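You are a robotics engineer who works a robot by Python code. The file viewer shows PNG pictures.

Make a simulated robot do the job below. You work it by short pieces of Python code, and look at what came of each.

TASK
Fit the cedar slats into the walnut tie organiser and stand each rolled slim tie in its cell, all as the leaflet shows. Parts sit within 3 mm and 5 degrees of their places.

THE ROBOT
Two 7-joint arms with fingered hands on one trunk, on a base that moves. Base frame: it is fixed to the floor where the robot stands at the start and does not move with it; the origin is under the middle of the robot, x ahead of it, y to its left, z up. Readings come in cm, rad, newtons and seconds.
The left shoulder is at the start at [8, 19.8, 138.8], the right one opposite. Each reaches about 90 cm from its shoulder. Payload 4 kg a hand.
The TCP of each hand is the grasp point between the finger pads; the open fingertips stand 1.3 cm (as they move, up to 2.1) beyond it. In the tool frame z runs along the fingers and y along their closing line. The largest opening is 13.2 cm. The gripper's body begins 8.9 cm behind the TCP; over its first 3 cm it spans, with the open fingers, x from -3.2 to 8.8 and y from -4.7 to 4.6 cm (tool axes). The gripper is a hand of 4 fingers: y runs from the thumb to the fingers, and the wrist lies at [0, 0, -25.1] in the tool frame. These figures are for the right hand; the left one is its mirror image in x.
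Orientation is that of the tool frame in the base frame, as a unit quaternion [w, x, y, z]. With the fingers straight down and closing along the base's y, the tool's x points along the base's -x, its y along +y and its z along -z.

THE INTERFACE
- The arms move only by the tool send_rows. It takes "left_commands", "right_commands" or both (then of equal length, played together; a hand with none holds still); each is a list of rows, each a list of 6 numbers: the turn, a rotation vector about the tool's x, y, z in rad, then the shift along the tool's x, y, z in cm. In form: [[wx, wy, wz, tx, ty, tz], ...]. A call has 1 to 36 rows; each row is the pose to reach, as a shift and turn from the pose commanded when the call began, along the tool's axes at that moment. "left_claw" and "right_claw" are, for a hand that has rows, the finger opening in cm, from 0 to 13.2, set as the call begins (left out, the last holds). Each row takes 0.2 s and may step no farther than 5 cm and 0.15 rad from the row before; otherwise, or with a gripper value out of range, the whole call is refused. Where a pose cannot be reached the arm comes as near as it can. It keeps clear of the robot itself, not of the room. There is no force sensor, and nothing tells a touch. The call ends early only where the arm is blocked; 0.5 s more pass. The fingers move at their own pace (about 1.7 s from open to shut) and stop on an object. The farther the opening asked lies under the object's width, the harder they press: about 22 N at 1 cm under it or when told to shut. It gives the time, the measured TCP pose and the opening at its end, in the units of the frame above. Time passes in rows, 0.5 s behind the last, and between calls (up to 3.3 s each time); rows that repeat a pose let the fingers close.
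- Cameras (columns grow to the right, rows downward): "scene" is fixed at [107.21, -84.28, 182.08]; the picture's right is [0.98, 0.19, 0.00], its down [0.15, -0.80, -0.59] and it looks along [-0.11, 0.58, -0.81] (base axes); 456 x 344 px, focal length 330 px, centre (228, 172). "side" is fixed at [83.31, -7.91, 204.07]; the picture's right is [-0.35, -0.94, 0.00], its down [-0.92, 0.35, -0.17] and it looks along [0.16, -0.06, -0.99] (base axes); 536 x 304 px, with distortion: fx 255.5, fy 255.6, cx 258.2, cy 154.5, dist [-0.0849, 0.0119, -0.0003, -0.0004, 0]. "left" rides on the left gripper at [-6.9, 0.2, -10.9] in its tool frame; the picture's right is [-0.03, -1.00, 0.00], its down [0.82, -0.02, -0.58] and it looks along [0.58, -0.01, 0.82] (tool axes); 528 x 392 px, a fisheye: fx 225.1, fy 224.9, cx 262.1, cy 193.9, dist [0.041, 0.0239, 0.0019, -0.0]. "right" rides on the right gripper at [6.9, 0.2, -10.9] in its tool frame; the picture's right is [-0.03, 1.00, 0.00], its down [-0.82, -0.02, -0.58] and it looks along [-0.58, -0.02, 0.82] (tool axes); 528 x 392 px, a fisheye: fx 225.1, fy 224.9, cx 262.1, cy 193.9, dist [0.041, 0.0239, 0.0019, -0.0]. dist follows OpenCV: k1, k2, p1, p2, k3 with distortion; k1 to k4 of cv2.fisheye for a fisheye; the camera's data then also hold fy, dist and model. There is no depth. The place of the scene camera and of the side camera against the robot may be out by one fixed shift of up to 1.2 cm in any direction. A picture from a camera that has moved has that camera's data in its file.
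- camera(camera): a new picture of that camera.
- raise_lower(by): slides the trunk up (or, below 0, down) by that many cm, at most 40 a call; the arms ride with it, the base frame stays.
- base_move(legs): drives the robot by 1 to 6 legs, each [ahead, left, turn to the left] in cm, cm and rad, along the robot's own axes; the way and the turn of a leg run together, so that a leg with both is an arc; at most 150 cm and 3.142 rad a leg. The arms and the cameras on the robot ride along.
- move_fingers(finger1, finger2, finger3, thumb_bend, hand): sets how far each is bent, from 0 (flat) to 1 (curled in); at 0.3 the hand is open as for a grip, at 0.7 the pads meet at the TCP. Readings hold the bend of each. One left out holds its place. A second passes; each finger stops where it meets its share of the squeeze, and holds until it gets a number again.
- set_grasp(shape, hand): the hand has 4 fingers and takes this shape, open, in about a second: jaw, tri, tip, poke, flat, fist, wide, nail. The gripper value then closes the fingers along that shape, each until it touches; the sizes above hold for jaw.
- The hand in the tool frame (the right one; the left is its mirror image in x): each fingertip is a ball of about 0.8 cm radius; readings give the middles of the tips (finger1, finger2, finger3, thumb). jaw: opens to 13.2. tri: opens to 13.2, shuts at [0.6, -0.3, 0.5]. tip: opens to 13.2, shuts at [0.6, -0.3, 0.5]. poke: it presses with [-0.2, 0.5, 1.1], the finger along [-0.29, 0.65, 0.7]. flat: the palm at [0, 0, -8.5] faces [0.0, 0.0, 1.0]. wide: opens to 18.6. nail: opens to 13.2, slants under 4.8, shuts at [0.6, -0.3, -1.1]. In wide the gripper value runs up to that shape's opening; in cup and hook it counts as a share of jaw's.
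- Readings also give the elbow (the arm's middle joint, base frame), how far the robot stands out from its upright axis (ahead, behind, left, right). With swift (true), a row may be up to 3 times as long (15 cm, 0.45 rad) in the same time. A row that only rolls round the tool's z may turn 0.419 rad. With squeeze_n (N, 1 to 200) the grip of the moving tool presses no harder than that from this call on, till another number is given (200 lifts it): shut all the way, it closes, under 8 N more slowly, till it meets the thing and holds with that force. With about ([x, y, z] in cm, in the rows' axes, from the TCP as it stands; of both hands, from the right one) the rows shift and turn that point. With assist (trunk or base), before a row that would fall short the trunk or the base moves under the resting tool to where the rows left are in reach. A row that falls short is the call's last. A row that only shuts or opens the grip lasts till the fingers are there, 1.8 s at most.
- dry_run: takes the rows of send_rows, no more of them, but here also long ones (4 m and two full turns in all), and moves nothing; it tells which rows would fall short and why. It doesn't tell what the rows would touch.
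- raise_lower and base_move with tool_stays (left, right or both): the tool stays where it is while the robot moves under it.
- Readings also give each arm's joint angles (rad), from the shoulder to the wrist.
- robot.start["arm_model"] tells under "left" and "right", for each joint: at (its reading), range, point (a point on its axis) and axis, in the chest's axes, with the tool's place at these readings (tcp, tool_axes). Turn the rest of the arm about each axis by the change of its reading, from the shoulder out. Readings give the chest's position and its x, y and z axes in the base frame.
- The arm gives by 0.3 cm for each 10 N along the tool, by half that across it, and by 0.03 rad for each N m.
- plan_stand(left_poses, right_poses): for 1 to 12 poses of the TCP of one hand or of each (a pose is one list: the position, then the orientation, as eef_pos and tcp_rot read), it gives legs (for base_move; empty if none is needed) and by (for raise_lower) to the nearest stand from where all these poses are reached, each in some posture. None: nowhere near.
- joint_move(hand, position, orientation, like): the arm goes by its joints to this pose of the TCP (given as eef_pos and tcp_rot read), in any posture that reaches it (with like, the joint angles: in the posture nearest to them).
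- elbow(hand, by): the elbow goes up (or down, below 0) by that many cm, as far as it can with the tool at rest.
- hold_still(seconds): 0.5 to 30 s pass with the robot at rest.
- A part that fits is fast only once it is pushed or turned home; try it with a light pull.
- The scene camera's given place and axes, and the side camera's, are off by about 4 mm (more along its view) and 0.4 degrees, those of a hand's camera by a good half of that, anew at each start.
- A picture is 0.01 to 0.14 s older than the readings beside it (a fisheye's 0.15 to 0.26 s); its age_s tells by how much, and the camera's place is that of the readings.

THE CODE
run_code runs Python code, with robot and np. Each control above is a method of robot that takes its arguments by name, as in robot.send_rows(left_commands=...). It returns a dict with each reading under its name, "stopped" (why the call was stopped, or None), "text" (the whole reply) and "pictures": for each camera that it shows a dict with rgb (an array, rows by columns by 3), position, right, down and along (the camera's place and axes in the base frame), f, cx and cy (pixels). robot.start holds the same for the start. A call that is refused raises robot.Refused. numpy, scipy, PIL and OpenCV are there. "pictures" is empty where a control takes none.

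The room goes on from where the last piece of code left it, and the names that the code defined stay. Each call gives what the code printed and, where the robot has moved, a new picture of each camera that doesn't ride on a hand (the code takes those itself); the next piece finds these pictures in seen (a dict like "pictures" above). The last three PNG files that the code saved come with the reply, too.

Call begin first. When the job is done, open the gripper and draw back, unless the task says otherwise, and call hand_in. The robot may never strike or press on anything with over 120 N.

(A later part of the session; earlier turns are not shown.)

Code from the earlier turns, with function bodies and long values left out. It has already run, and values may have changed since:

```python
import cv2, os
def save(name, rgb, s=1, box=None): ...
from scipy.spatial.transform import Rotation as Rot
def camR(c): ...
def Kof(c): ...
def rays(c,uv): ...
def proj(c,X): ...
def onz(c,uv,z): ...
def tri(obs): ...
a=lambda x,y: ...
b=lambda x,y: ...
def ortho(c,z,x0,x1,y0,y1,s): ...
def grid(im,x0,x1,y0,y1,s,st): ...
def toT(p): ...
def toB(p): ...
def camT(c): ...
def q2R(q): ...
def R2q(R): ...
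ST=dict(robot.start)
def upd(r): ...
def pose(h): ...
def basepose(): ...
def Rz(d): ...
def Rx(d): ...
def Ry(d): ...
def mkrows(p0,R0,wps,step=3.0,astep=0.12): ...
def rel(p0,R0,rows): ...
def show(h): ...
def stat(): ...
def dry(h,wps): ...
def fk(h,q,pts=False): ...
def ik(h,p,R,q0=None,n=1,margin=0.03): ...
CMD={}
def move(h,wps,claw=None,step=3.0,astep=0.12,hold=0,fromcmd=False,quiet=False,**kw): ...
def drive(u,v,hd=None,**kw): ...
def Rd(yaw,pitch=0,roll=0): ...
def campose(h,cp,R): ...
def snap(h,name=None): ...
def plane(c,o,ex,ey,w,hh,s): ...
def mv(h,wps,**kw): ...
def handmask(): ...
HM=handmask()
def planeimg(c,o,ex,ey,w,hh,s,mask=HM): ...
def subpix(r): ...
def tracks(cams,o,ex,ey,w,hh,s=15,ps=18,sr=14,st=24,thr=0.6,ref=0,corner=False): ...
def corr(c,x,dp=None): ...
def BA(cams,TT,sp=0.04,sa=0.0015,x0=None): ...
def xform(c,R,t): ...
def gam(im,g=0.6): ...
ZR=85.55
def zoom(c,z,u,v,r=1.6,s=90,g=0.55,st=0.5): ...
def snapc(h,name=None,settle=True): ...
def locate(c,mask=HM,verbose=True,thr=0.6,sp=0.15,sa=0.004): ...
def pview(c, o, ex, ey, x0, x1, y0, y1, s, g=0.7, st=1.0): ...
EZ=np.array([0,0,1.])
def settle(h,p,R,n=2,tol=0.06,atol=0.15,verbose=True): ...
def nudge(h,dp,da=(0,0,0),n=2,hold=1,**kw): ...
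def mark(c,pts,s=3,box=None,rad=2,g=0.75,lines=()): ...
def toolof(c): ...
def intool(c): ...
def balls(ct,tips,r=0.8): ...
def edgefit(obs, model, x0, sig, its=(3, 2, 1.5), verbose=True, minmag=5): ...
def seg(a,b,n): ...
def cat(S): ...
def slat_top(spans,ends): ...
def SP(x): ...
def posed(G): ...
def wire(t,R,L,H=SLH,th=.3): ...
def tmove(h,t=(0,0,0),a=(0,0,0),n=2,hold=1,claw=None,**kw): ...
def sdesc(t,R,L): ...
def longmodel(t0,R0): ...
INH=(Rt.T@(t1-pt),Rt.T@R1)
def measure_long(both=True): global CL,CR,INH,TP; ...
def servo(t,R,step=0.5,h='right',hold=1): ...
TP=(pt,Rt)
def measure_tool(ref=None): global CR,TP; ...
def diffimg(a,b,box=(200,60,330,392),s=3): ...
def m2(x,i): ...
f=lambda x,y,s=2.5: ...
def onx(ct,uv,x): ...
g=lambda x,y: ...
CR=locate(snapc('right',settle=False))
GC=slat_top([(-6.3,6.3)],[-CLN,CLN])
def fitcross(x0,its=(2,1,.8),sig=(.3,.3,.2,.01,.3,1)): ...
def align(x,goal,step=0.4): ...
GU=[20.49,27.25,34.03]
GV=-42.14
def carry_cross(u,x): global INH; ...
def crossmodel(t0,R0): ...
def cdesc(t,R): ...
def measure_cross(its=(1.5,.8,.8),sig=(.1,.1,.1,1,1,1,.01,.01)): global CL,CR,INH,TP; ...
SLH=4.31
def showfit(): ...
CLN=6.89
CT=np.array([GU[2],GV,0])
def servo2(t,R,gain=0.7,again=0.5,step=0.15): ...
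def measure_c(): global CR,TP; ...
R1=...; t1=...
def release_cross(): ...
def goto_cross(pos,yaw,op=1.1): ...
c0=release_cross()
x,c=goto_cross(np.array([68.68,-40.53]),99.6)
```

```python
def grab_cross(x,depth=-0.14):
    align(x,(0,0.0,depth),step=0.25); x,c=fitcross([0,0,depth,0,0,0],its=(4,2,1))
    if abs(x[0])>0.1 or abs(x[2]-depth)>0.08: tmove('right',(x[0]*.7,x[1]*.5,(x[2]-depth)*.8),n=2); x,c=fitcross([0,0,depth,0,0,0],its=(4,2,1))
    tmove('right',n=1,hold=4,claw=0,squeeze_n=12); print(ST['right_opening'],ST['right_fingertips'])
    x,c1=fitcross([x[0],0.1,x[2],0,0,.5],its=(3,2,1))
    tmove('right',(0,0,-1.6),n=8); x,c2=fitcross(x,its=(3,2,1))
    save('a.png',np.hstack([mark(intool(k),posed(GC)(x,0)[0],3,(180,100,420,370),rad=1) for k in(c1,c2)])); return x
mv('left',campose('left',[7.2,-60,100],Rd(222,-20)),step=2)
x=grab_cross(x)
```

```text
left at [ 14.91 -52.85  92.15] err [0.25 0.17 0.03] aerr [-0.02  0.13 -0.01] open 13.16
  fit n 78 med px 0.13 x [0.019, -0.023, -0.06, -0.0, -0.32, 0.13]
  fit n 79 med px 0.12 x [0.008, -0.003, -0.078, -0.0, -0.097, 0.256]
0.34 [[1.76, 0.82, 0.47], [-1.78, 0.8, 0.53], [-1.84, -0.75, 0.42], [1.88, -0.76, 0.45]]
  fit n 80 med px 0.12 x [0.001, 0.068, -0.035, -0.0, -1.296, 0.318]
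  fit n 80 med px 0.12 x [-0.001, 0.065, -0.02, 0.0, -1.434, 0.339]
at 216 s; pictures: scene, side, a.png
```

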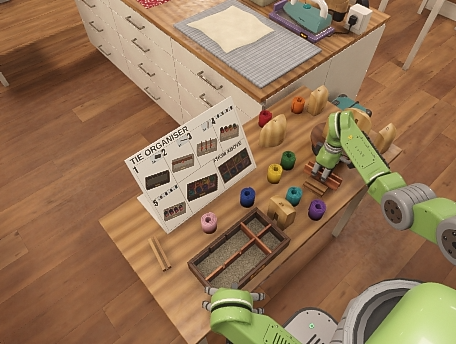

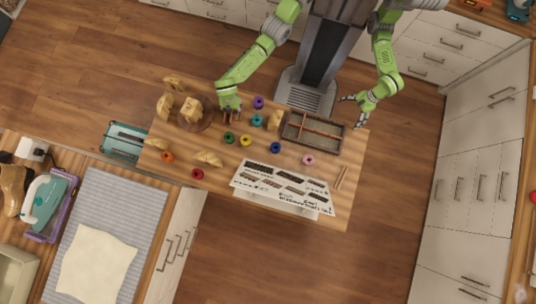

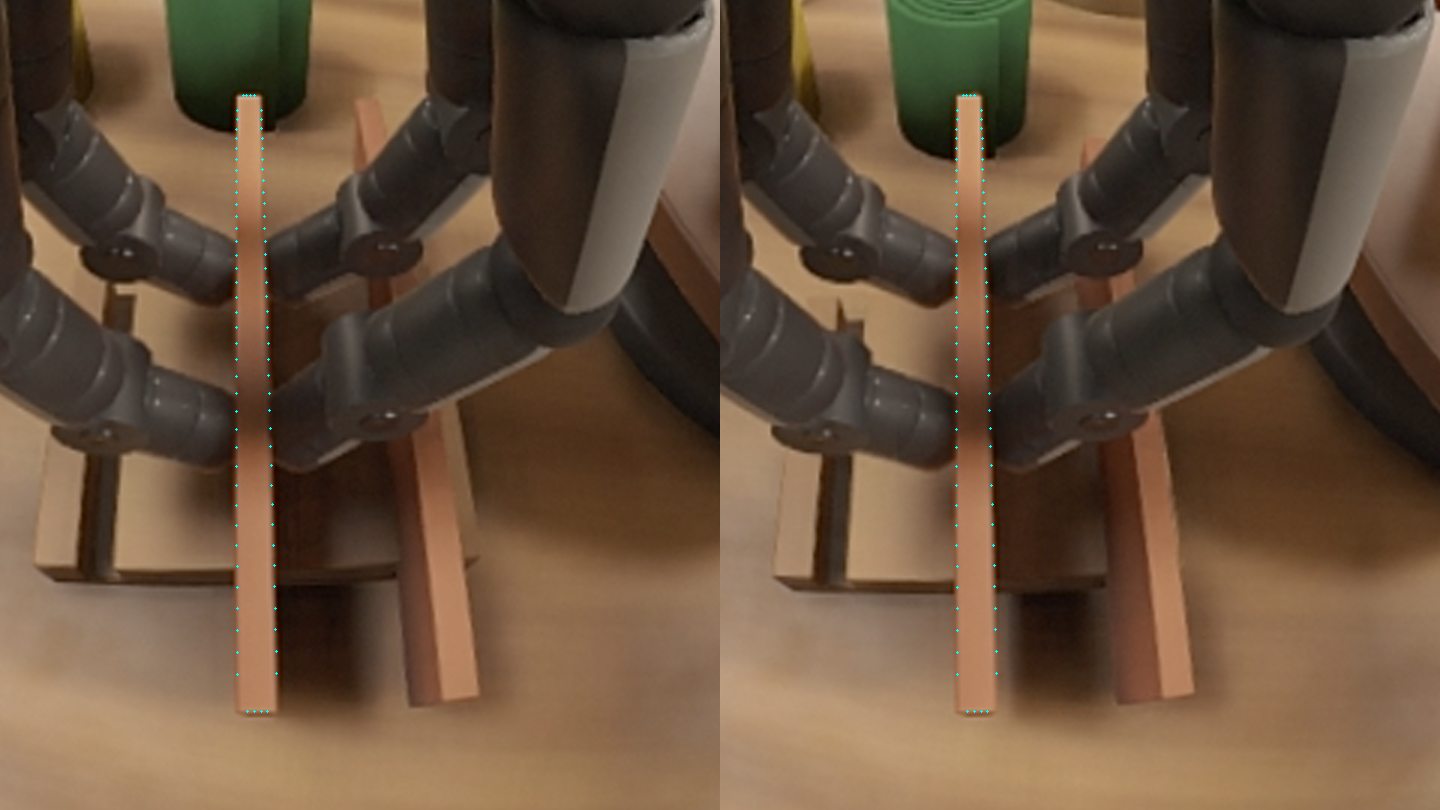

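```python
x[4]=-0.1; x[2]-=0.12
carry_cross(GU[1],x); CT=np.array([GU[1],GV,0])
t1,R1,m,y=measure_cross(its=(3,2,1,.8),sig=(.2,.2,.2,2,3,1,.02,.02))
servo(CT+EZ*(ZR+SLH+0.7),Rd(90)); t1,R1,m,y=measure_cross()
servo2(CT+EZ*(ZR+SLH+0.25),Rd(90)); t1,R1,m,y=measure_cross(); showfit()
```

```text
right at [ 27.35 -41.8   91.61] err [0.1  0.34 0.11] aerr [-0.25  0.03 -0.37] open 0.34
located n 62 med px 0.06 rot [ 0.16 -0.1  -0.1 ] shift [ 0.07 -0.07 -0.15] felt shift [ 0.13 -0.03]
located n 8 med px 0.05 rot [-0.01  0.04 -0.02] shift [-0.04 -0.01 -0.02] felt shift [-0.08 -0.05]
  fit n 164 med px 0.16 x [0.012, -0.022, 0.088, -0.255, -0.163, -0.55, 4.356, 6.894]
slat top mid [ 27.25 -41.96  91.77] yaw,roll,pitch [-1.18 -0.21 -0.06] | bottom near [ 27.12 -48.85  87.46] far [ 27.41 -35.07  87.45]
in tool [ 0.02  0.05 -0.23] [0.17 0.15 0.89]
servo [0.18 0.   1.21] [-0.22 -0.07 -1.18]
located n 60 med px 0.06 rot [0.16 0.04 0.06] shift [-0.1  -0.11  0.12] felt shift [-0.14 -0.03]
located n 8 med px 0.06 rot [-0.01  0.06 -0.03] shift [-0.04  0.   -0.03] felt shift [-0.09 -0.05]
  fit n 164 med px 0.16 x [-0.005, 0.008, -0.018, -0.182, -0.619, 0.038, 4.379, 6.89]
slat top mid [ 27.2  -42.22  90.57] yaw,roll,pitch [ 0.17 -0.58 -0.53] | bottom near [ 27.26 -49.15  86.32] far [ 27.23 -35.37  86.2 ]
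in tool [ 0.01  0.06 -0.21] [0.78 0.34 0.85]
servo [-0.06 -0.04  0.46] [-0.29 -0.27  0.08]
located n 60 med px 0.06 rot [ 0.18 -0.   -0.04] shift [ 0.01 -0.06  0.04] felt shift [0.   0.01]
located n 8 med px 0.06 rot [-0.01  0.05 -0.02] shift [-0.03  0.   -0.04] felt shift [-0.08 -0.05]
  fit n 166 med px 0.18 x [-0.001, -0.011, -0.0, 0.014, 0.415, -0.006, 4.357, 6.889]
slat top mid [ 27.32 -42.18  90.07] yaw,roll,pitch [ 0.15  0.15 -0.15] | bottom near [ 27.33 -49.08  85.77] far [ 27.29 -35.3   85.74]
in tool [ 0.02  0.06 -0.21] [0.37 0.32 0.86]
at 227 s; pictures: scene, side, a.png, b.png
```

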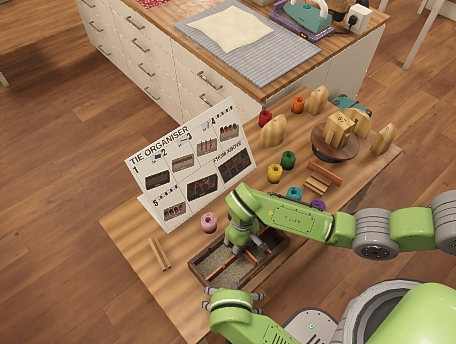

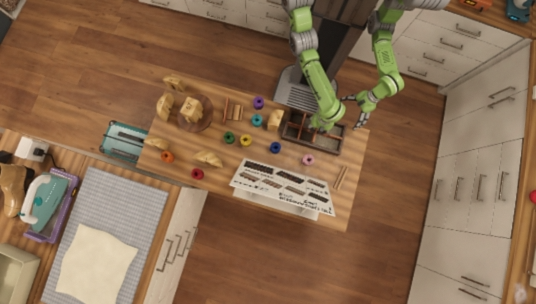

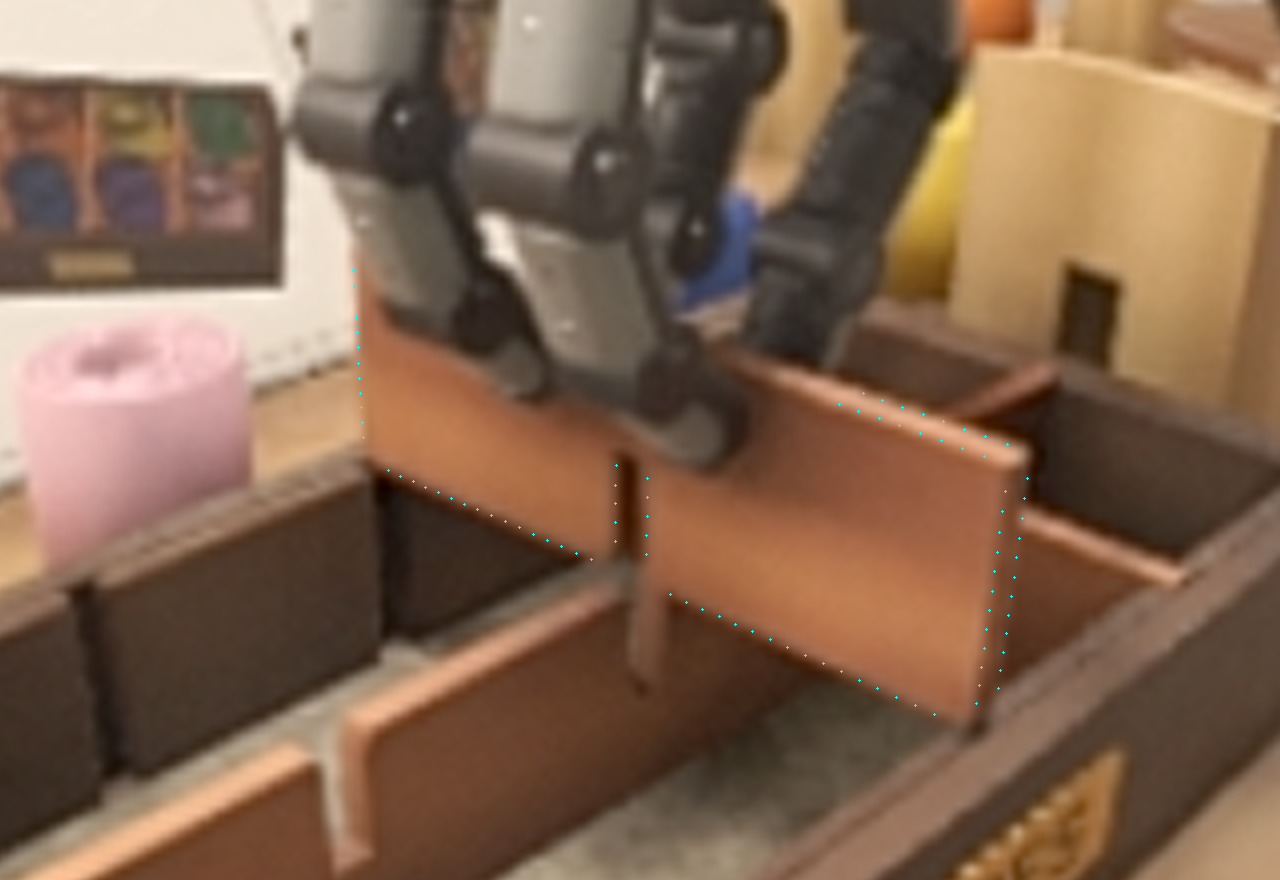

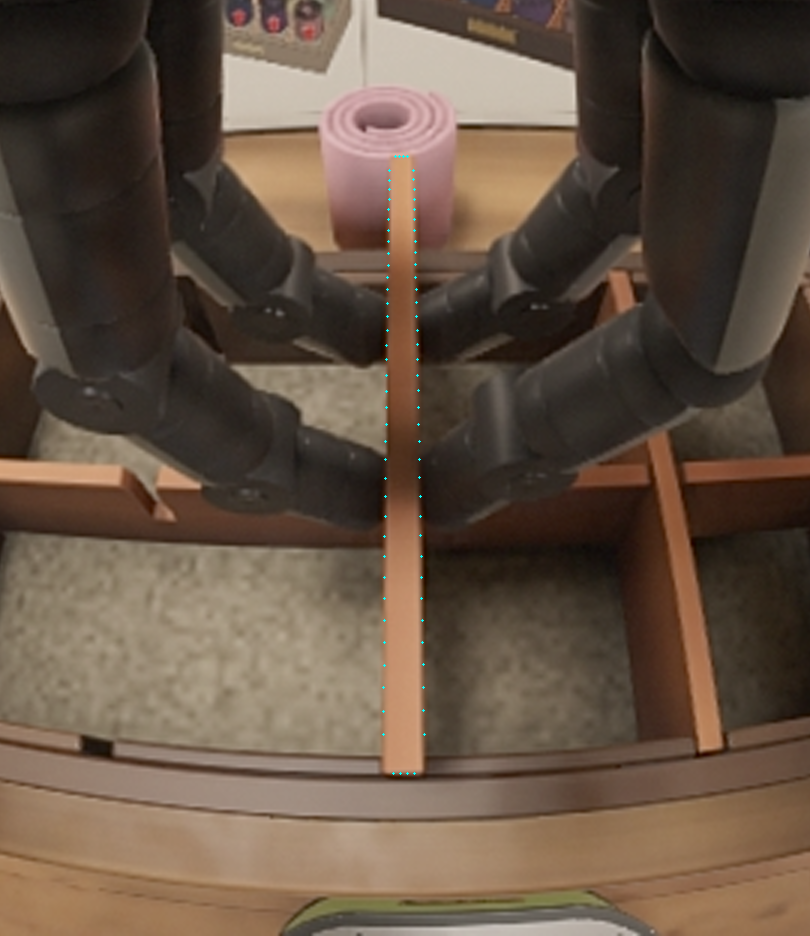

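```python
servo2(CT+EZ*(ZR+SLH+0.1),Rd(90)); t1,R1=measure_c()
servo2(CT+EZ*(ZR+SLH-0.6),Rd(90)); t1,R1=measure_c()
CL=locate(snapc('left',settle=False),sp=0.15,sa=0.003); m=crossmodel(t1,R1); y=np.r_[np.zeros(6),4.36,CLN]; showfit()
```

```text
servo [-0.03  0.05  0.11] [ 0.08 -0.07  0.07]
located n 59 med px 0.05 rot [ 0.16 -0.02 -0.05] shift [-0.02 -0.03  0.04] felt shift [-0.02  0.03]
slat top mid [ 27.27 -42.15  90.01] yaw,roll,pitch [ 0.14  0.15 -0.15] | bottom near [ 27.27 -49.06  85.72] far [ 27.24 -35.27  85.68]
  fit n 81 med px 0.13 x [0.038, 0.06, 0.021, 0.369, -1.936, 0.907]
servo [-0.01  0.    0.75] [ 0.07 -0.07  0.07]
located n 58 med px 0.06 rot [ 0.15  0.03 -0.06] shift [ 0.03 -0.12  0.01] felt shift [ 0.02 -0.06]
slat top mid [ 27.21 -42.16  89.27] yaw,roll,pitch [ 0.15  0.15 -0.19] | bottom near [ 27.22 -49.06  84.98] far [ 27.18 -35.28  84.94]
  fit n 81 med px 0.14 x [0.044, 0.061, 0.018, 0.369, -2.114, 0.963]
located n 8 med px 0.06 rot [-0.01  0.06 -0.02] shift [-0.03  0.01 -0.04] felt shift [-0.08 -0.04]
at 230 s; pictures: scene, side, a.png, b.png
```

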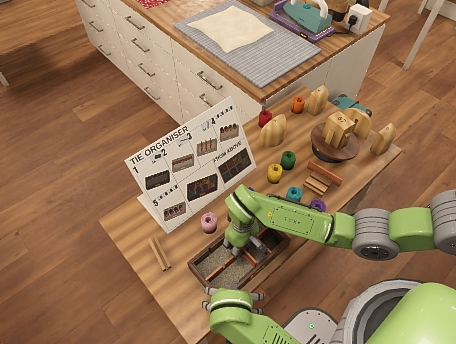

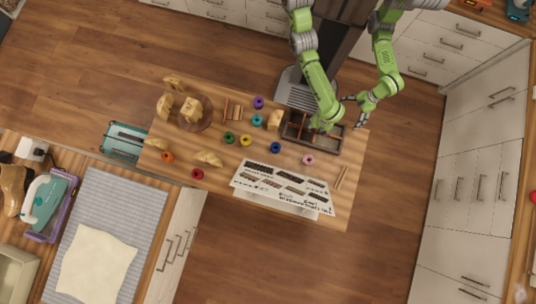

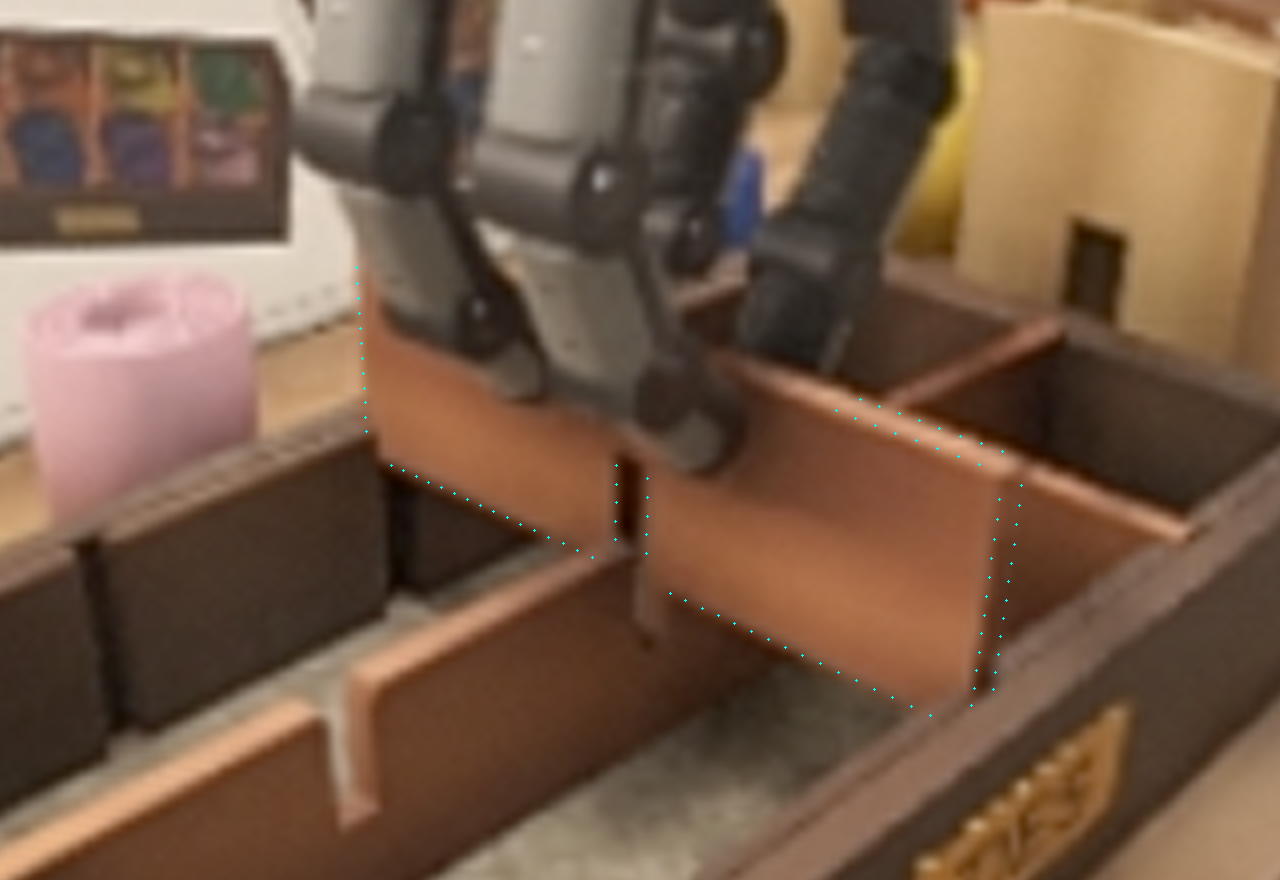

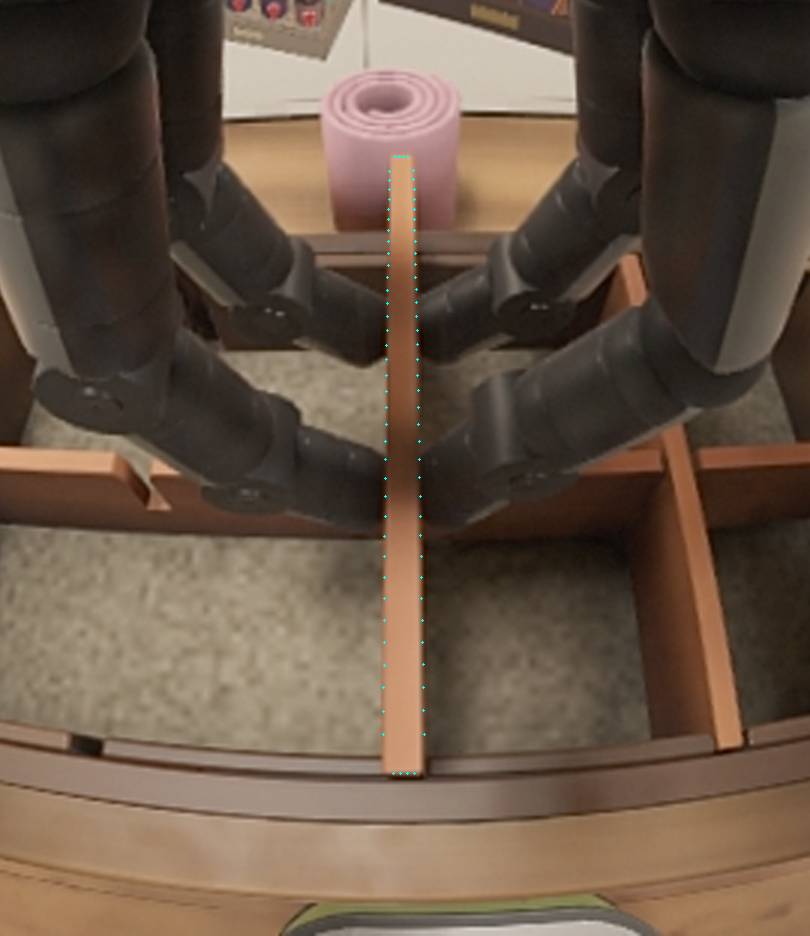

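```python
for z in (88.2,87.2,86.3,85.62):
    servo2(CT+EZ*z,Rd(90),step=0.2); t1,R1=measure_c()
CL=locate(snapc('left',settle=False),sp=0.15,sa=0.003); m=crossmodel(t1,R1); showfit()
```

```text
servo [-0.01 -0.04  1.07] [ 0.08 -0.09  0.08]
located n 52 med px 0.04 rot [ 0.28  0.08 -0.09] shift [ 0.1  -0.04  0.04] felt shift [0.06 0.06]
slat top mid [ 27.29 -42.13  88.19] yaw,roll,pitch [ 0.14 -0.21  0.13] | bottom near [ 27.32 -49.02  83.86] far [ 27.29 -35.23  83.89]
  fit n 80 med px 0.13 x [0.051, 0.058, 0.025, 0.369, -2.134, 0.942]
servo [0.01 0.02 0.99] [-0.1   0.06  0.07]
located n 50 med px 0.05 rot [ 0.14  0.15 -0.  ] shift [-0.05 -0.07  0.02] felt shift [-0.11 -0.03]
slat top mid [ 27.24 -42.12  87.17] yaw,roll,pitch [ 0.16 -0.14  0.07] | bottom near [ 27.27 -49.01  82.86] far [ 27.23 -35.23  82.87]
  fit n 81 med px 0.11 x [0.037, 0.06, -0.014, 0.369, -1.714, 0.946]
servo [ 0.02 -0.01  0.87] [-0.07  0.03  0.08]
located n 46 med px 0.07 rot [ 0.28 -0.06 -0.11] shift [-0.02 -0.12  0.  ] felt shift [-0.   -0.04]
slat top mid [ 27.22 -42.19  86.33] yaw,roll,pitch [-0.09 -0.08  0.24] | bottom near [ 27.22 -49.07  81.99] far [ 27.24 -35.29  82.05]
  fit n 80 med px 0.14 x [0.038, 0.056, 0.041, 0.369, -2.292, 0.695]
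servo [-0.03 -0.03  0.71] [-0.04  0.12 -0.04]
located n 43 med px 0.06 rot [ 0.14 -0.04 -0.05] shift [ 0.01 -0.11 -0.  ] felt shift [ 0.02 -0.07]
slat top mid [ 27.28 -42.14  85.6 ] yaw,roll,pitch [-0.15 -0.08  0.2 ] | bottom near [ 27.27 -49.01  81.27] far [ 27.3  -35.23  81.32]
  fit n 81 med px 0.13 x [0.034, 0.059, -0.077, 0.369, -1.061, 0.971]
located n 6 med px 0.06 rot [-0.02  0.01  0.05] shift [-0.01  0.02 -0.07] felt shift [-0.08 -0.04]
at 237 s; pictures: scene, side, a.png, b.png
```

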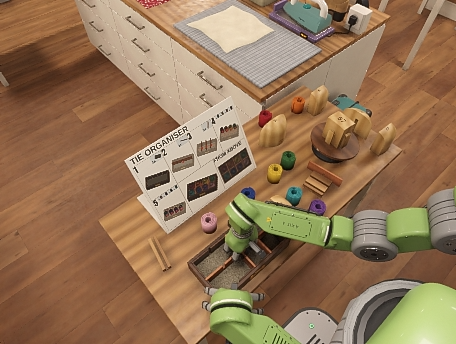

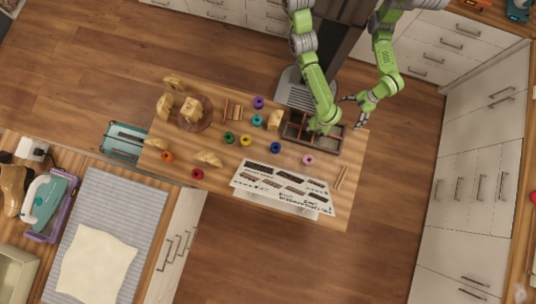

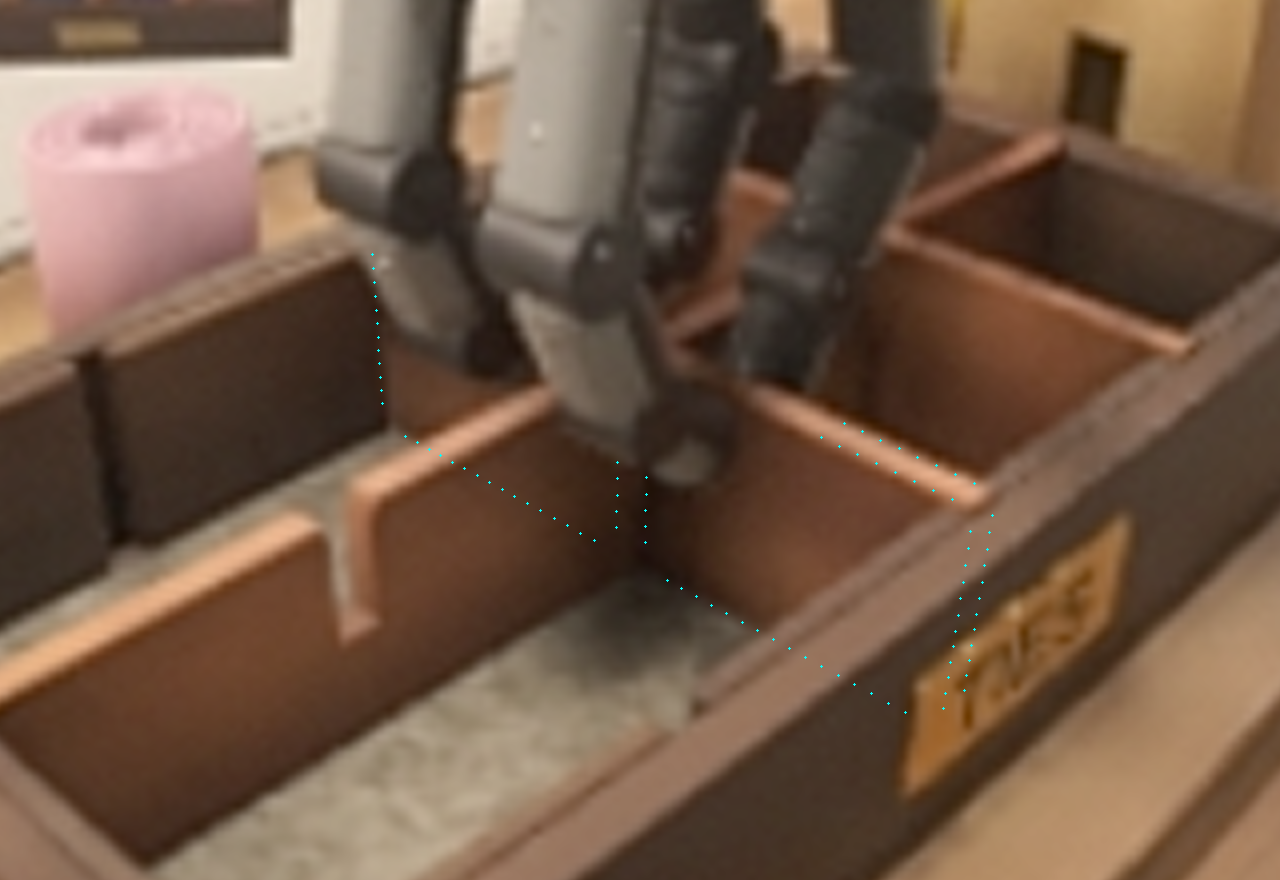

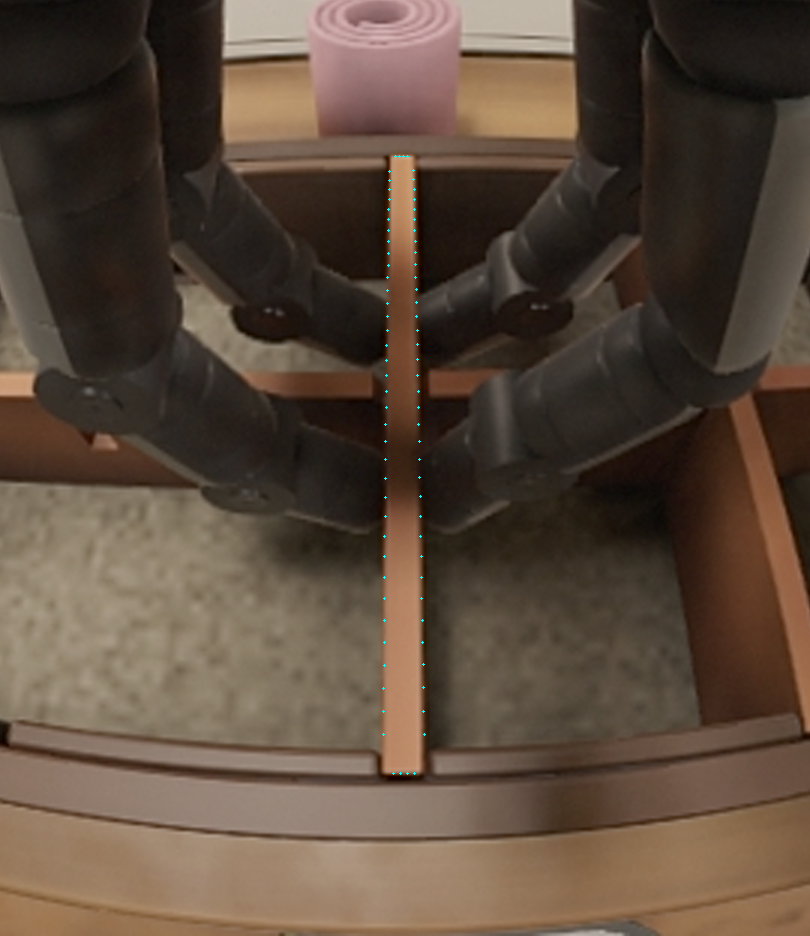

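```python
c0=release_cross()
x,c=goto_cross(np.array([71.95,-40.0]),99.3)
mv('left',campose('left',[0.4,-60,100],Rd(222,-20)),step=2)
save('a.png',mark(c0,[],2)); save('b.png',mark(intool(c),posed(GC)(x,0)[0],2.5,rad=1))
```

```text
located n 63 med px 0.07 rot [0.03 0.08 0.07] shift [ 0.1  -0.08 -0.01] felt shift [ 0.06 -0.07]
  fit n 82 med px 0.11 x [0.026, -0.011, 3.639, 0.616, -0.049, 0.798]
slat top mid [ 27.29 -42.13  85.66] yaw,roll,pitch [-0.09  0.    0.11] | bottom near [ 27.28 -49.01  81.34] far [ 27.3  -35.23  81.36]
right at [ 72.04 -39.75  88.03] err [0.09 0.25 0.03] aerr [ 0.11  0.05 -0.2 ] open 1.02
1.02
  fit n 79 med px 0.13 x [0.112, -0.08, 2.971, -0.0, -0.117, -0.287]
  fit n 73 med px 0.13 x [-0.112, 0.004, 1.425, -0.0, -0.066, -0.256]
left at [  7.78 -53.16  92.44] err [-0.07 -0.14  0.32] aerr [ 0.21  0.02 -0.16] open 13.16
at 251 s; pictures: scene, side, a.png, b.png
```

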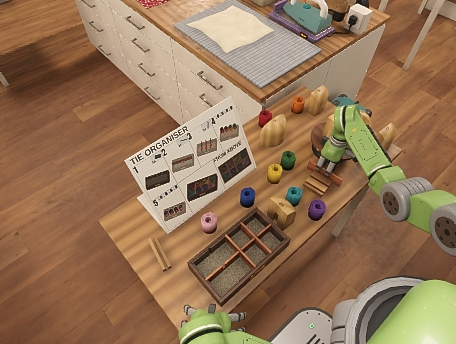

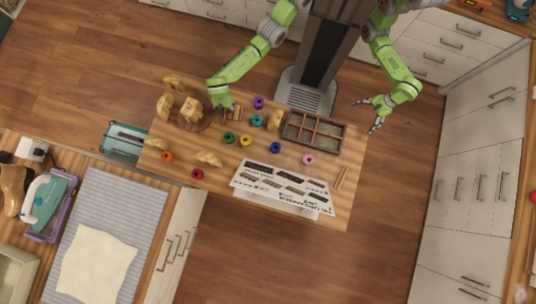

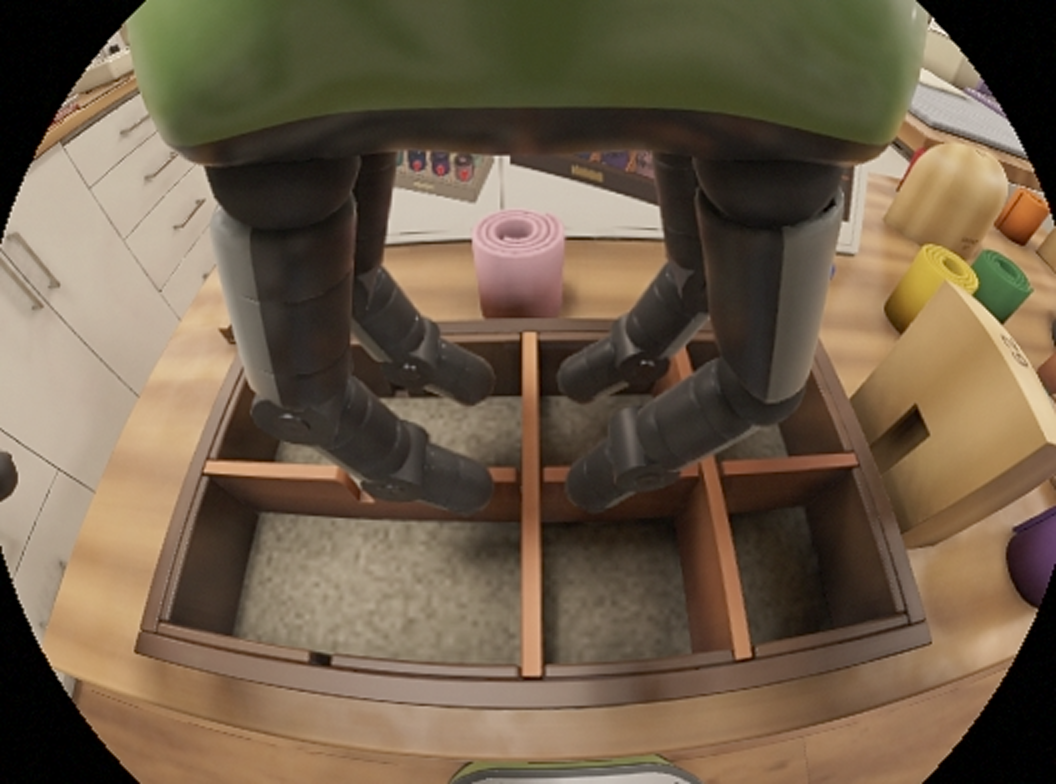

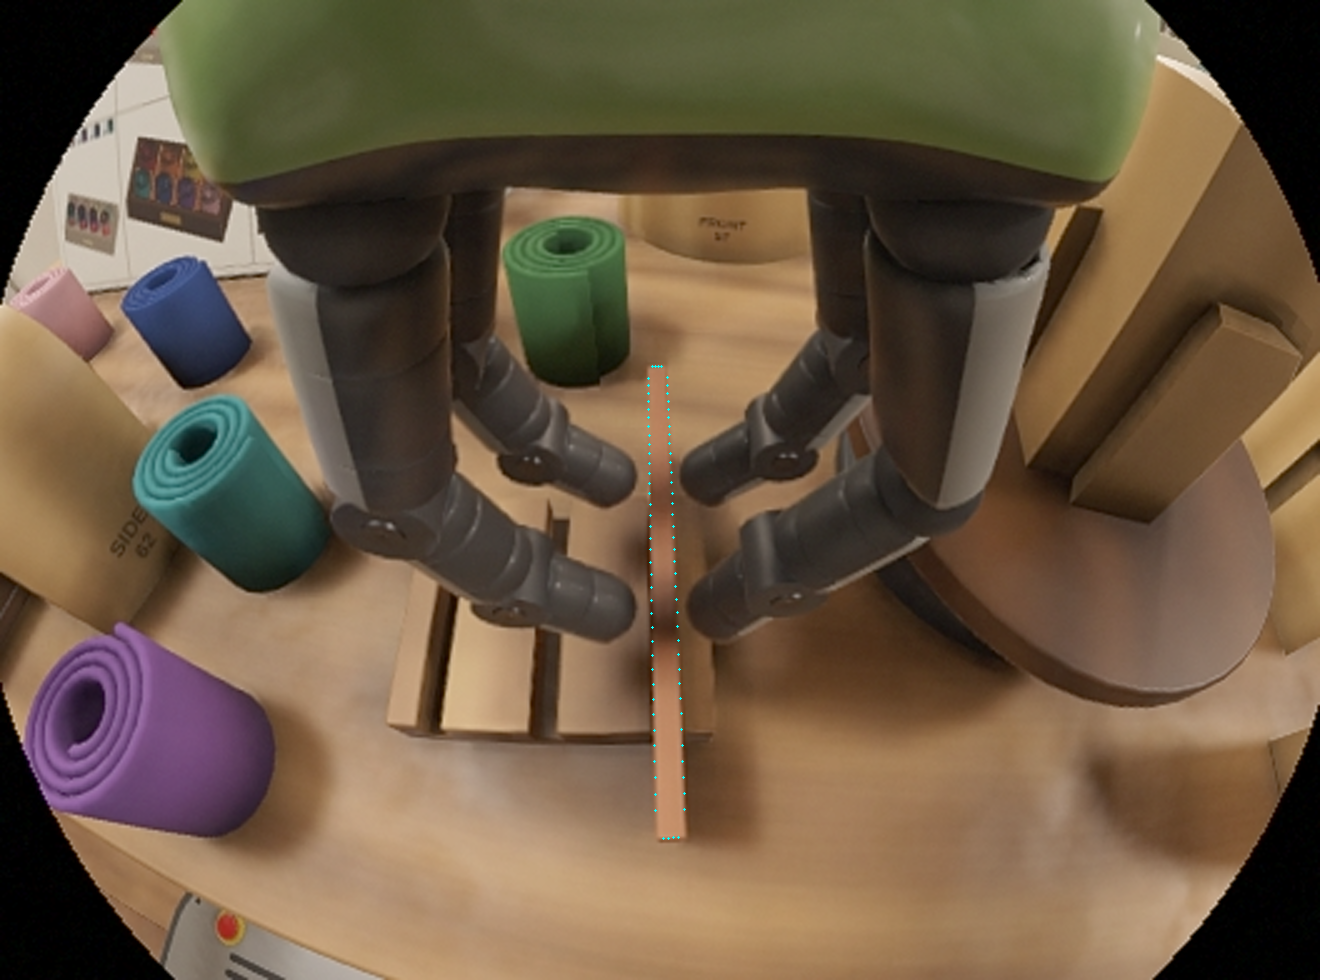

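```python
x=grab_cross(x,depth=-0.3); os.replace('a.png','c.png')
x[4]=-0.1; x[2]=-0.35
carry_cross(GU[0],x); CT=np.array([GU[0],GV,0])
t1,R1,m,y=measure_cross(its=(3,2,1,.8),sig=(.2,.2,.2,2,3,1,.02,.02)); showfit()
```

```text
fit n 78 med px 0.13 x [-0.159, -0.016, -0.255, -0.0, -0.097, 0.234]
  fit n 79 med px 0.13 x [-0.084, 0.043, -0.216, -0.0, -0.059, 0.159]
0.21 [[1.78, 1.0, 0.46], [-1.79, 0.92, 0.52], [-1.81, -0.73, 0.6], [1.83, -0.66, 0.55]]
  fit n 73 med px 0.18 x [-0.079, 0.205, -0.043, 0.0, -2.697, 1.096]
  fit n 79 med px 0.25 x [-0.086, 0.195, -0.032, -0.0, -2.675, 1.203]
right at [ 20.56 -41.84  91.54] err [0.07 0.3  0.04] aerr [ 0.15 -0.07  0.14] open 0.11
located n 34 med px 0.06 rot [ 0.08  0.04 -0.12] shift [ 0.05 -0.    0.09] felt shift [0.06 0.04]
locate failed 3
  fit n 160 med px 0.16 x [0.052, 0.001, -0.051, 0.385, -1.183, 0.217, 4.431, 6.91]
slat top mid [ 20.47 -41.95  91.93] yaw,roll,pitch [-0.86 -1.02  0.86] | bottom near [ 20.44 -48.78  87.52] far [ 20.65 -35.    87.72]
in tool [-0.09  0.14 -0.3 ] [ 1.18 -0.49  0.98]
at 269 s; pictures: scene, side, c.png, a.png, b.png
```

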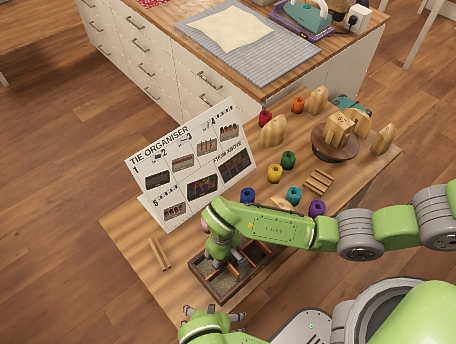

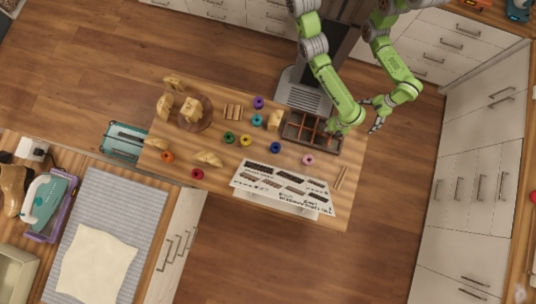

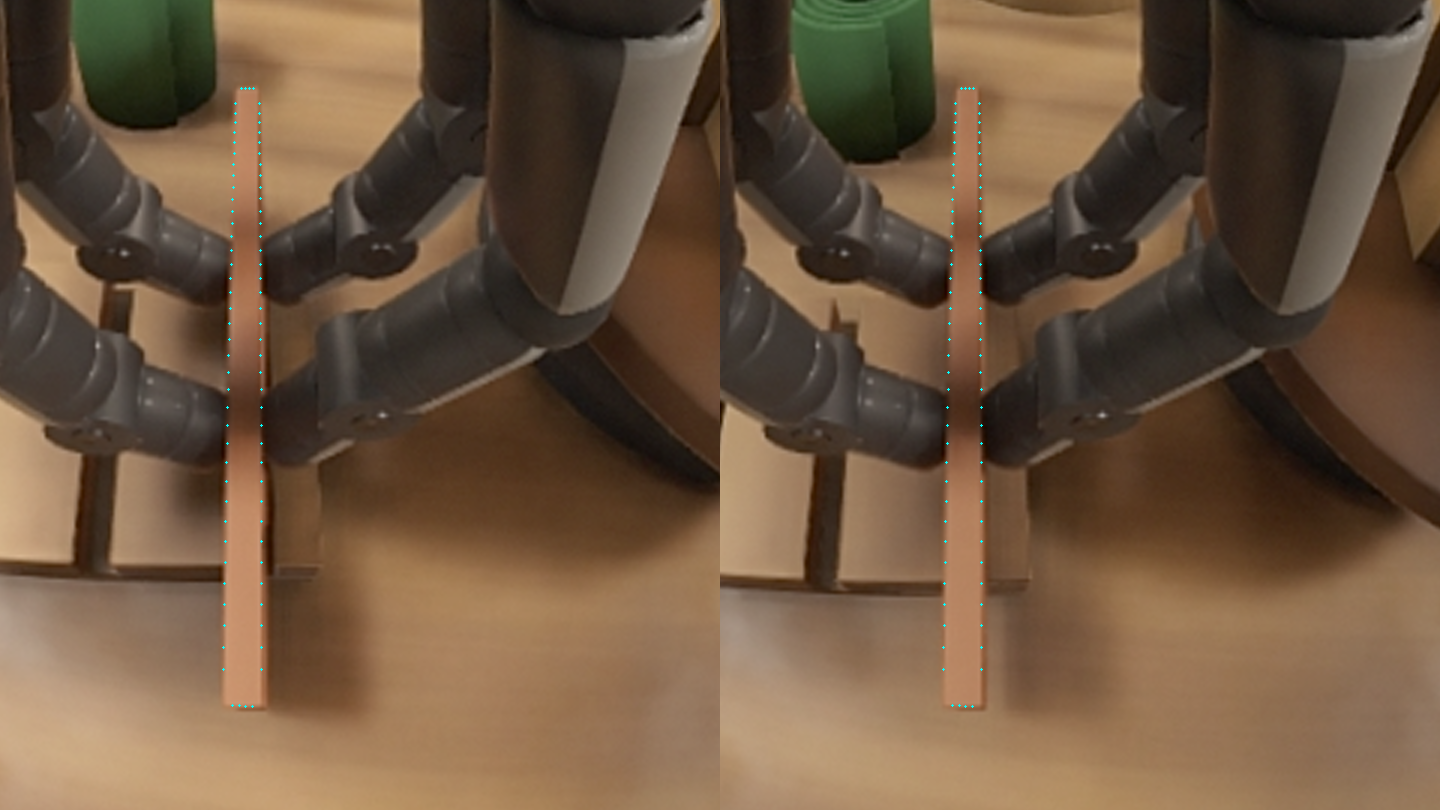

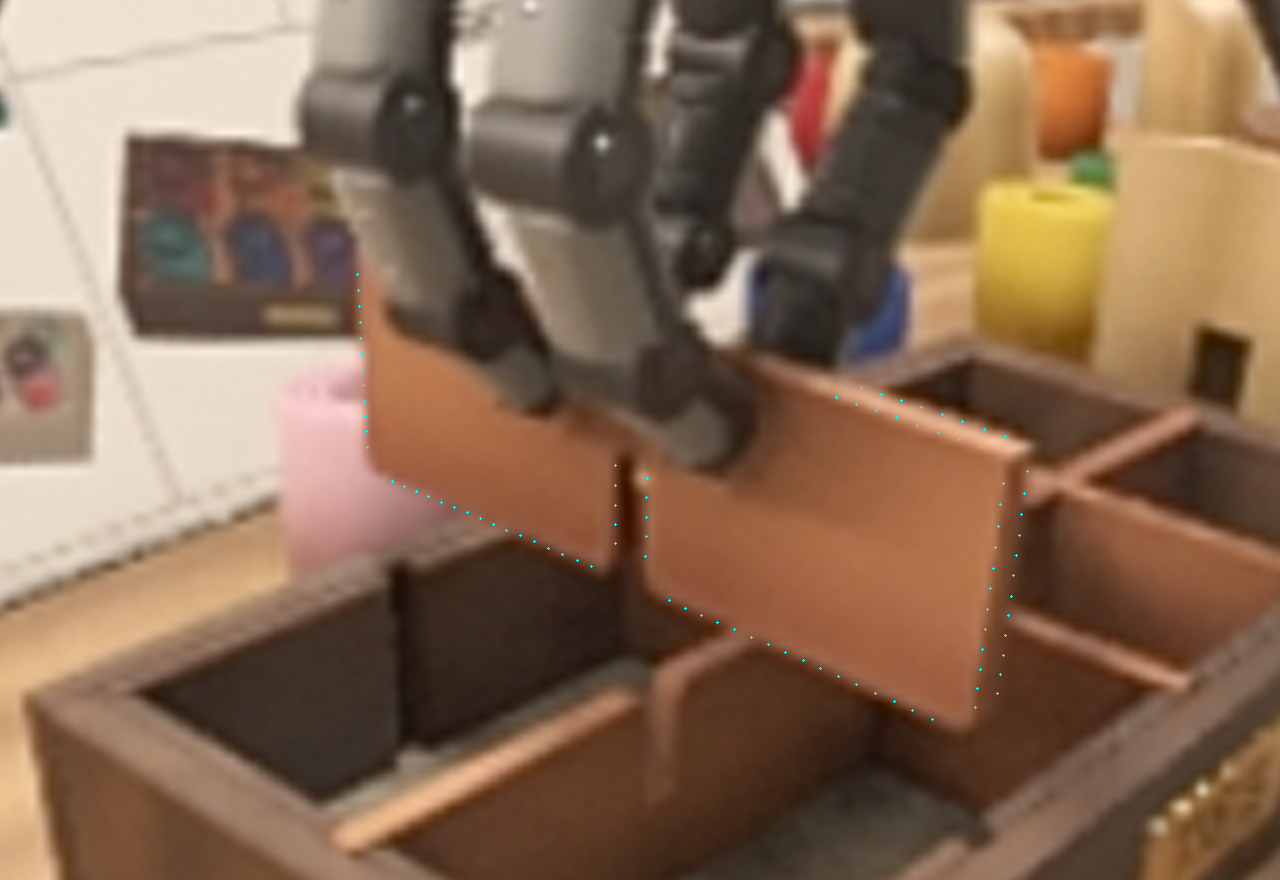

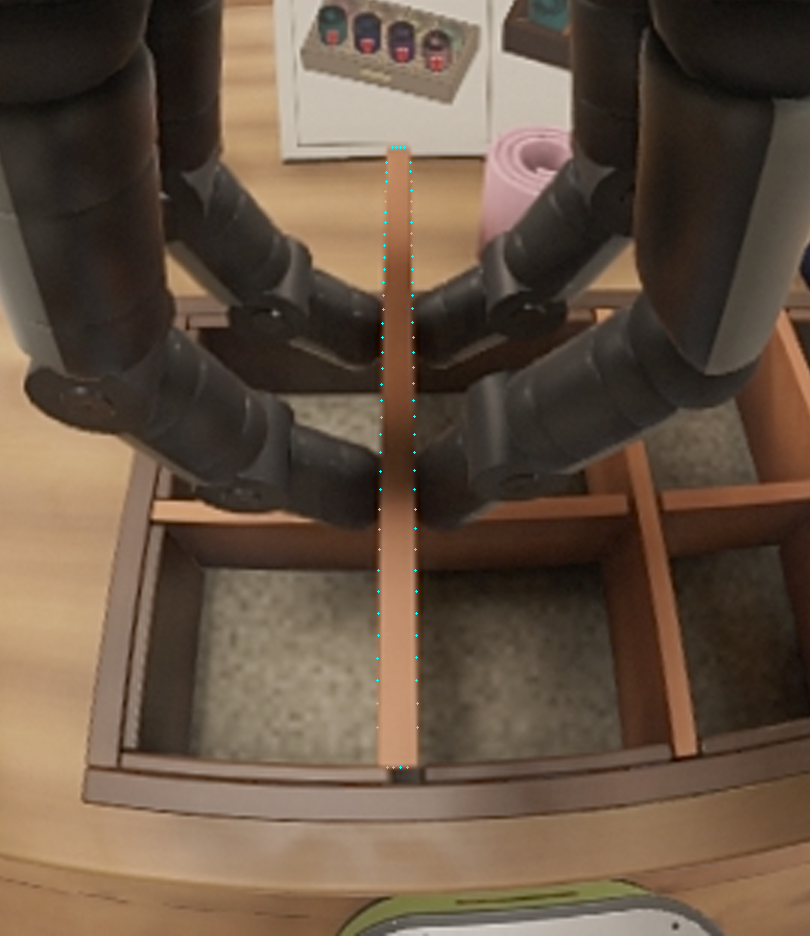

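```python
BU0,BU1,BV0,BV1=12.69,41.85,-49.97,-34.32
def boxedges(ncross=3,bottom=False):
    S=[seg([BU0+.5,BV0,ZR],[BU1-.5,BV0,ZR],40),seg([BU0+.5,BV1,ZR],[BU1-.5,BV1,ZR],40),seg([BU0,BV0+.5,ZR],[BU0,BV1-.5,ZR],24),seg([BU1,BV0+.5,ZR],[BU1,BV1-.5,ZR],24)]
    for a_,b_ in((14.3,19.6),(21.4,26.4),(28.1,33.1),(34.9,40.2)):
        for y_ in(-.3,.3): S.append(seg([a_,-42.14+y_,ZR],[b_,-42.14+y_,ZR],10))
    for u in GU[3-ncross:]:
        for x_ in(-.3,.3): S+= [seg([u+x_,-48.4,ZR],[u+x_,-43,ZR],10),seg([u+x_,-41.3,ZR],[u+x_,-35.9,ZR],10)]
    return cat(S)
def locate_e(c,G,sp=0.1,sa=0.003,its=(2.5,1.2,.8),mask=HM,verbose=True):
    uv=np.round(proj(c,G[0])).astype(int); ok=(uv[:,0]>3)&(uv[:,0]<524)&(uv[:,1]>3)&(uv[:,1]<388); ok[ok]=mask[uv[ok,1],uv[ok,0]]; G=(G[0][ok],G[1][ok]); p0=c['position']
    def m(x,i):
        R=Rot.from_rotvec(np.radians(x[:3])).as_matrix(); return (G[0]-p0-x[3:])@R+p0,G[1]@R
    x=edgefit([c],m,np.zeros(6),np.r_[[np.degrees(sa)]*3,[sp]*3],its=its,verbose=verbose)
    return corr(c,np.zeros(6),np.r_[np.radians(x[:3]),x[3:]])
c=snapc('left',settle=False); G=boxedges(2); CL=locate_e(c,G); save('c.png',mark(CL,G[0],5,(130,120,400,330),rad=1))
print('check on right cam'); _=locate_e(CR,G)
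def measure_cross(its=(1.5,.8,.8),sig=(.1,.1,.1,1,1,1,.01,.01)):
    global INH,CR,CL,TP
    CR=locate(snapc('right')); pt,Rt=toolof(CR); t0,R0=pt+Rt@INH[0],Rt@INH[1]; TP=(pt,Rt)
    CL=locate_e(snapc('left',settle=False),boxedges(2))
    m=crossmodel(t0,R0); y=edgefit([CR,CL],m,np.r_[np.zeros(6),4.35,CLN],np.array(sig),its=its)
    t1=t0+y[:3]; R1=Rot.from_rotvec(np.radians(y[3:6])).as_matrix()@R0; cdesc(t1,R1); INH=(Rt.T@(t1-pt),Rt.T@R1)
    print('in tool',INH[0],np.degrees(Rot.from_matrix(INH[1]).as_rotvec()))
    return t1,R1,m,y
t1,R1,m,y=measure_cross()
servo(CT+EZ*(ZR+SLH+0.7),Rd(90)); t1,R1,m,y=measure_cross()
servo2(CT+EZ*(ZR+SLH+0.25),Rd(90)); t1,R1,m,y=measure_cross(); showfit()
```

```text
fit n 163 med px 0.17 x [0.116, 0.058, -0.022, 0.145, 0.146, -0.159]
check on right cam
  fit n 174 med px 0.18 x [-0.438, -0.443, -0.085, -0.141, 0.197, -0.159]
located n 35 med px 0.07 rot [ 0.08  0.03 -0.11] shift [0.04 0.01 0.08] felt shift [0.05 0.05]
  fit n 160 med px 0.17 x [0.163, 0.047, -0.008, 0.155, 0.162, -0.202]
  fit n 156 med px 0.16 x [0.026, 0.014, -0.045, 0.701, 0.766, -0.405, 4.417, 6.894]
slat top mid [ 20.48 -41.94  91.89] yaw,roll,pitch [-1.26 -0.26  1.53] | bottom near [ 20.36 -48.71  87.39] far [ 20.66 -34.94  87.76]
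in tool [-0.1   0.12 -0.25] [ 0.41 -1.19  1.4 ]
servo [ 0.22 -0.01  1.32] [-0.29  1.53 -1.25]
located n 32 med px 0.08 rot [ 0.1   0.03 -0.06] shift [ 0.1  -0.04  0.11] felt shift [0.1  0.01]
  fit n 156 med px 0.15 x [0.157, 0.059, -0.01, 0.155, 0.149, -0.179]
  fit n 154 med px 0.09 x [0.005, -0.016, -0.041, -0.594, 0.726, 0.022, 4.349, 6.87]
slat top mid [ 20.51 -42.24  90.48] yaw,roll,pitch [-0.28  0.71 -0.58] | bottom near [ 20.43 -49.17  86.25] far [ 20.49 -35.39  86.1 ]
in tool [-0.08  0.11 -0.21] [-0.32 -0.6   1.37]
servo [-0.08  0.01  0.37] [ 0.36 -0.28 -0.13]
located n 32 med px 0.09 rot [ 0.16 -0.02 -0.02] shift [-0.    0.04 -0.02] felt shift [0.01 0.09]
  fit n 161 med px 0.15 x [0.183, 0.007, -0.046, 0.145, 0.182, -0.232]
  fit n 157 med px 0.17 x [-0.001, -0.036, 0.038, 0.214, 0.635, -0.002, 4.343, 6.846]
slat top mid [ 20.46 -42.25  90.13] yaw,roll,pitch [-0.01  0.97 -0.22] | bottom near [ 20.39 -49.15  85.84] far [ 20.39 -35.37  85.79]
in tool [-0.05  0.11 -0.25] [-0.95 -0.82  1.36]
at 273 s; pictures: scene, side, c.png, a.png, b.png
```

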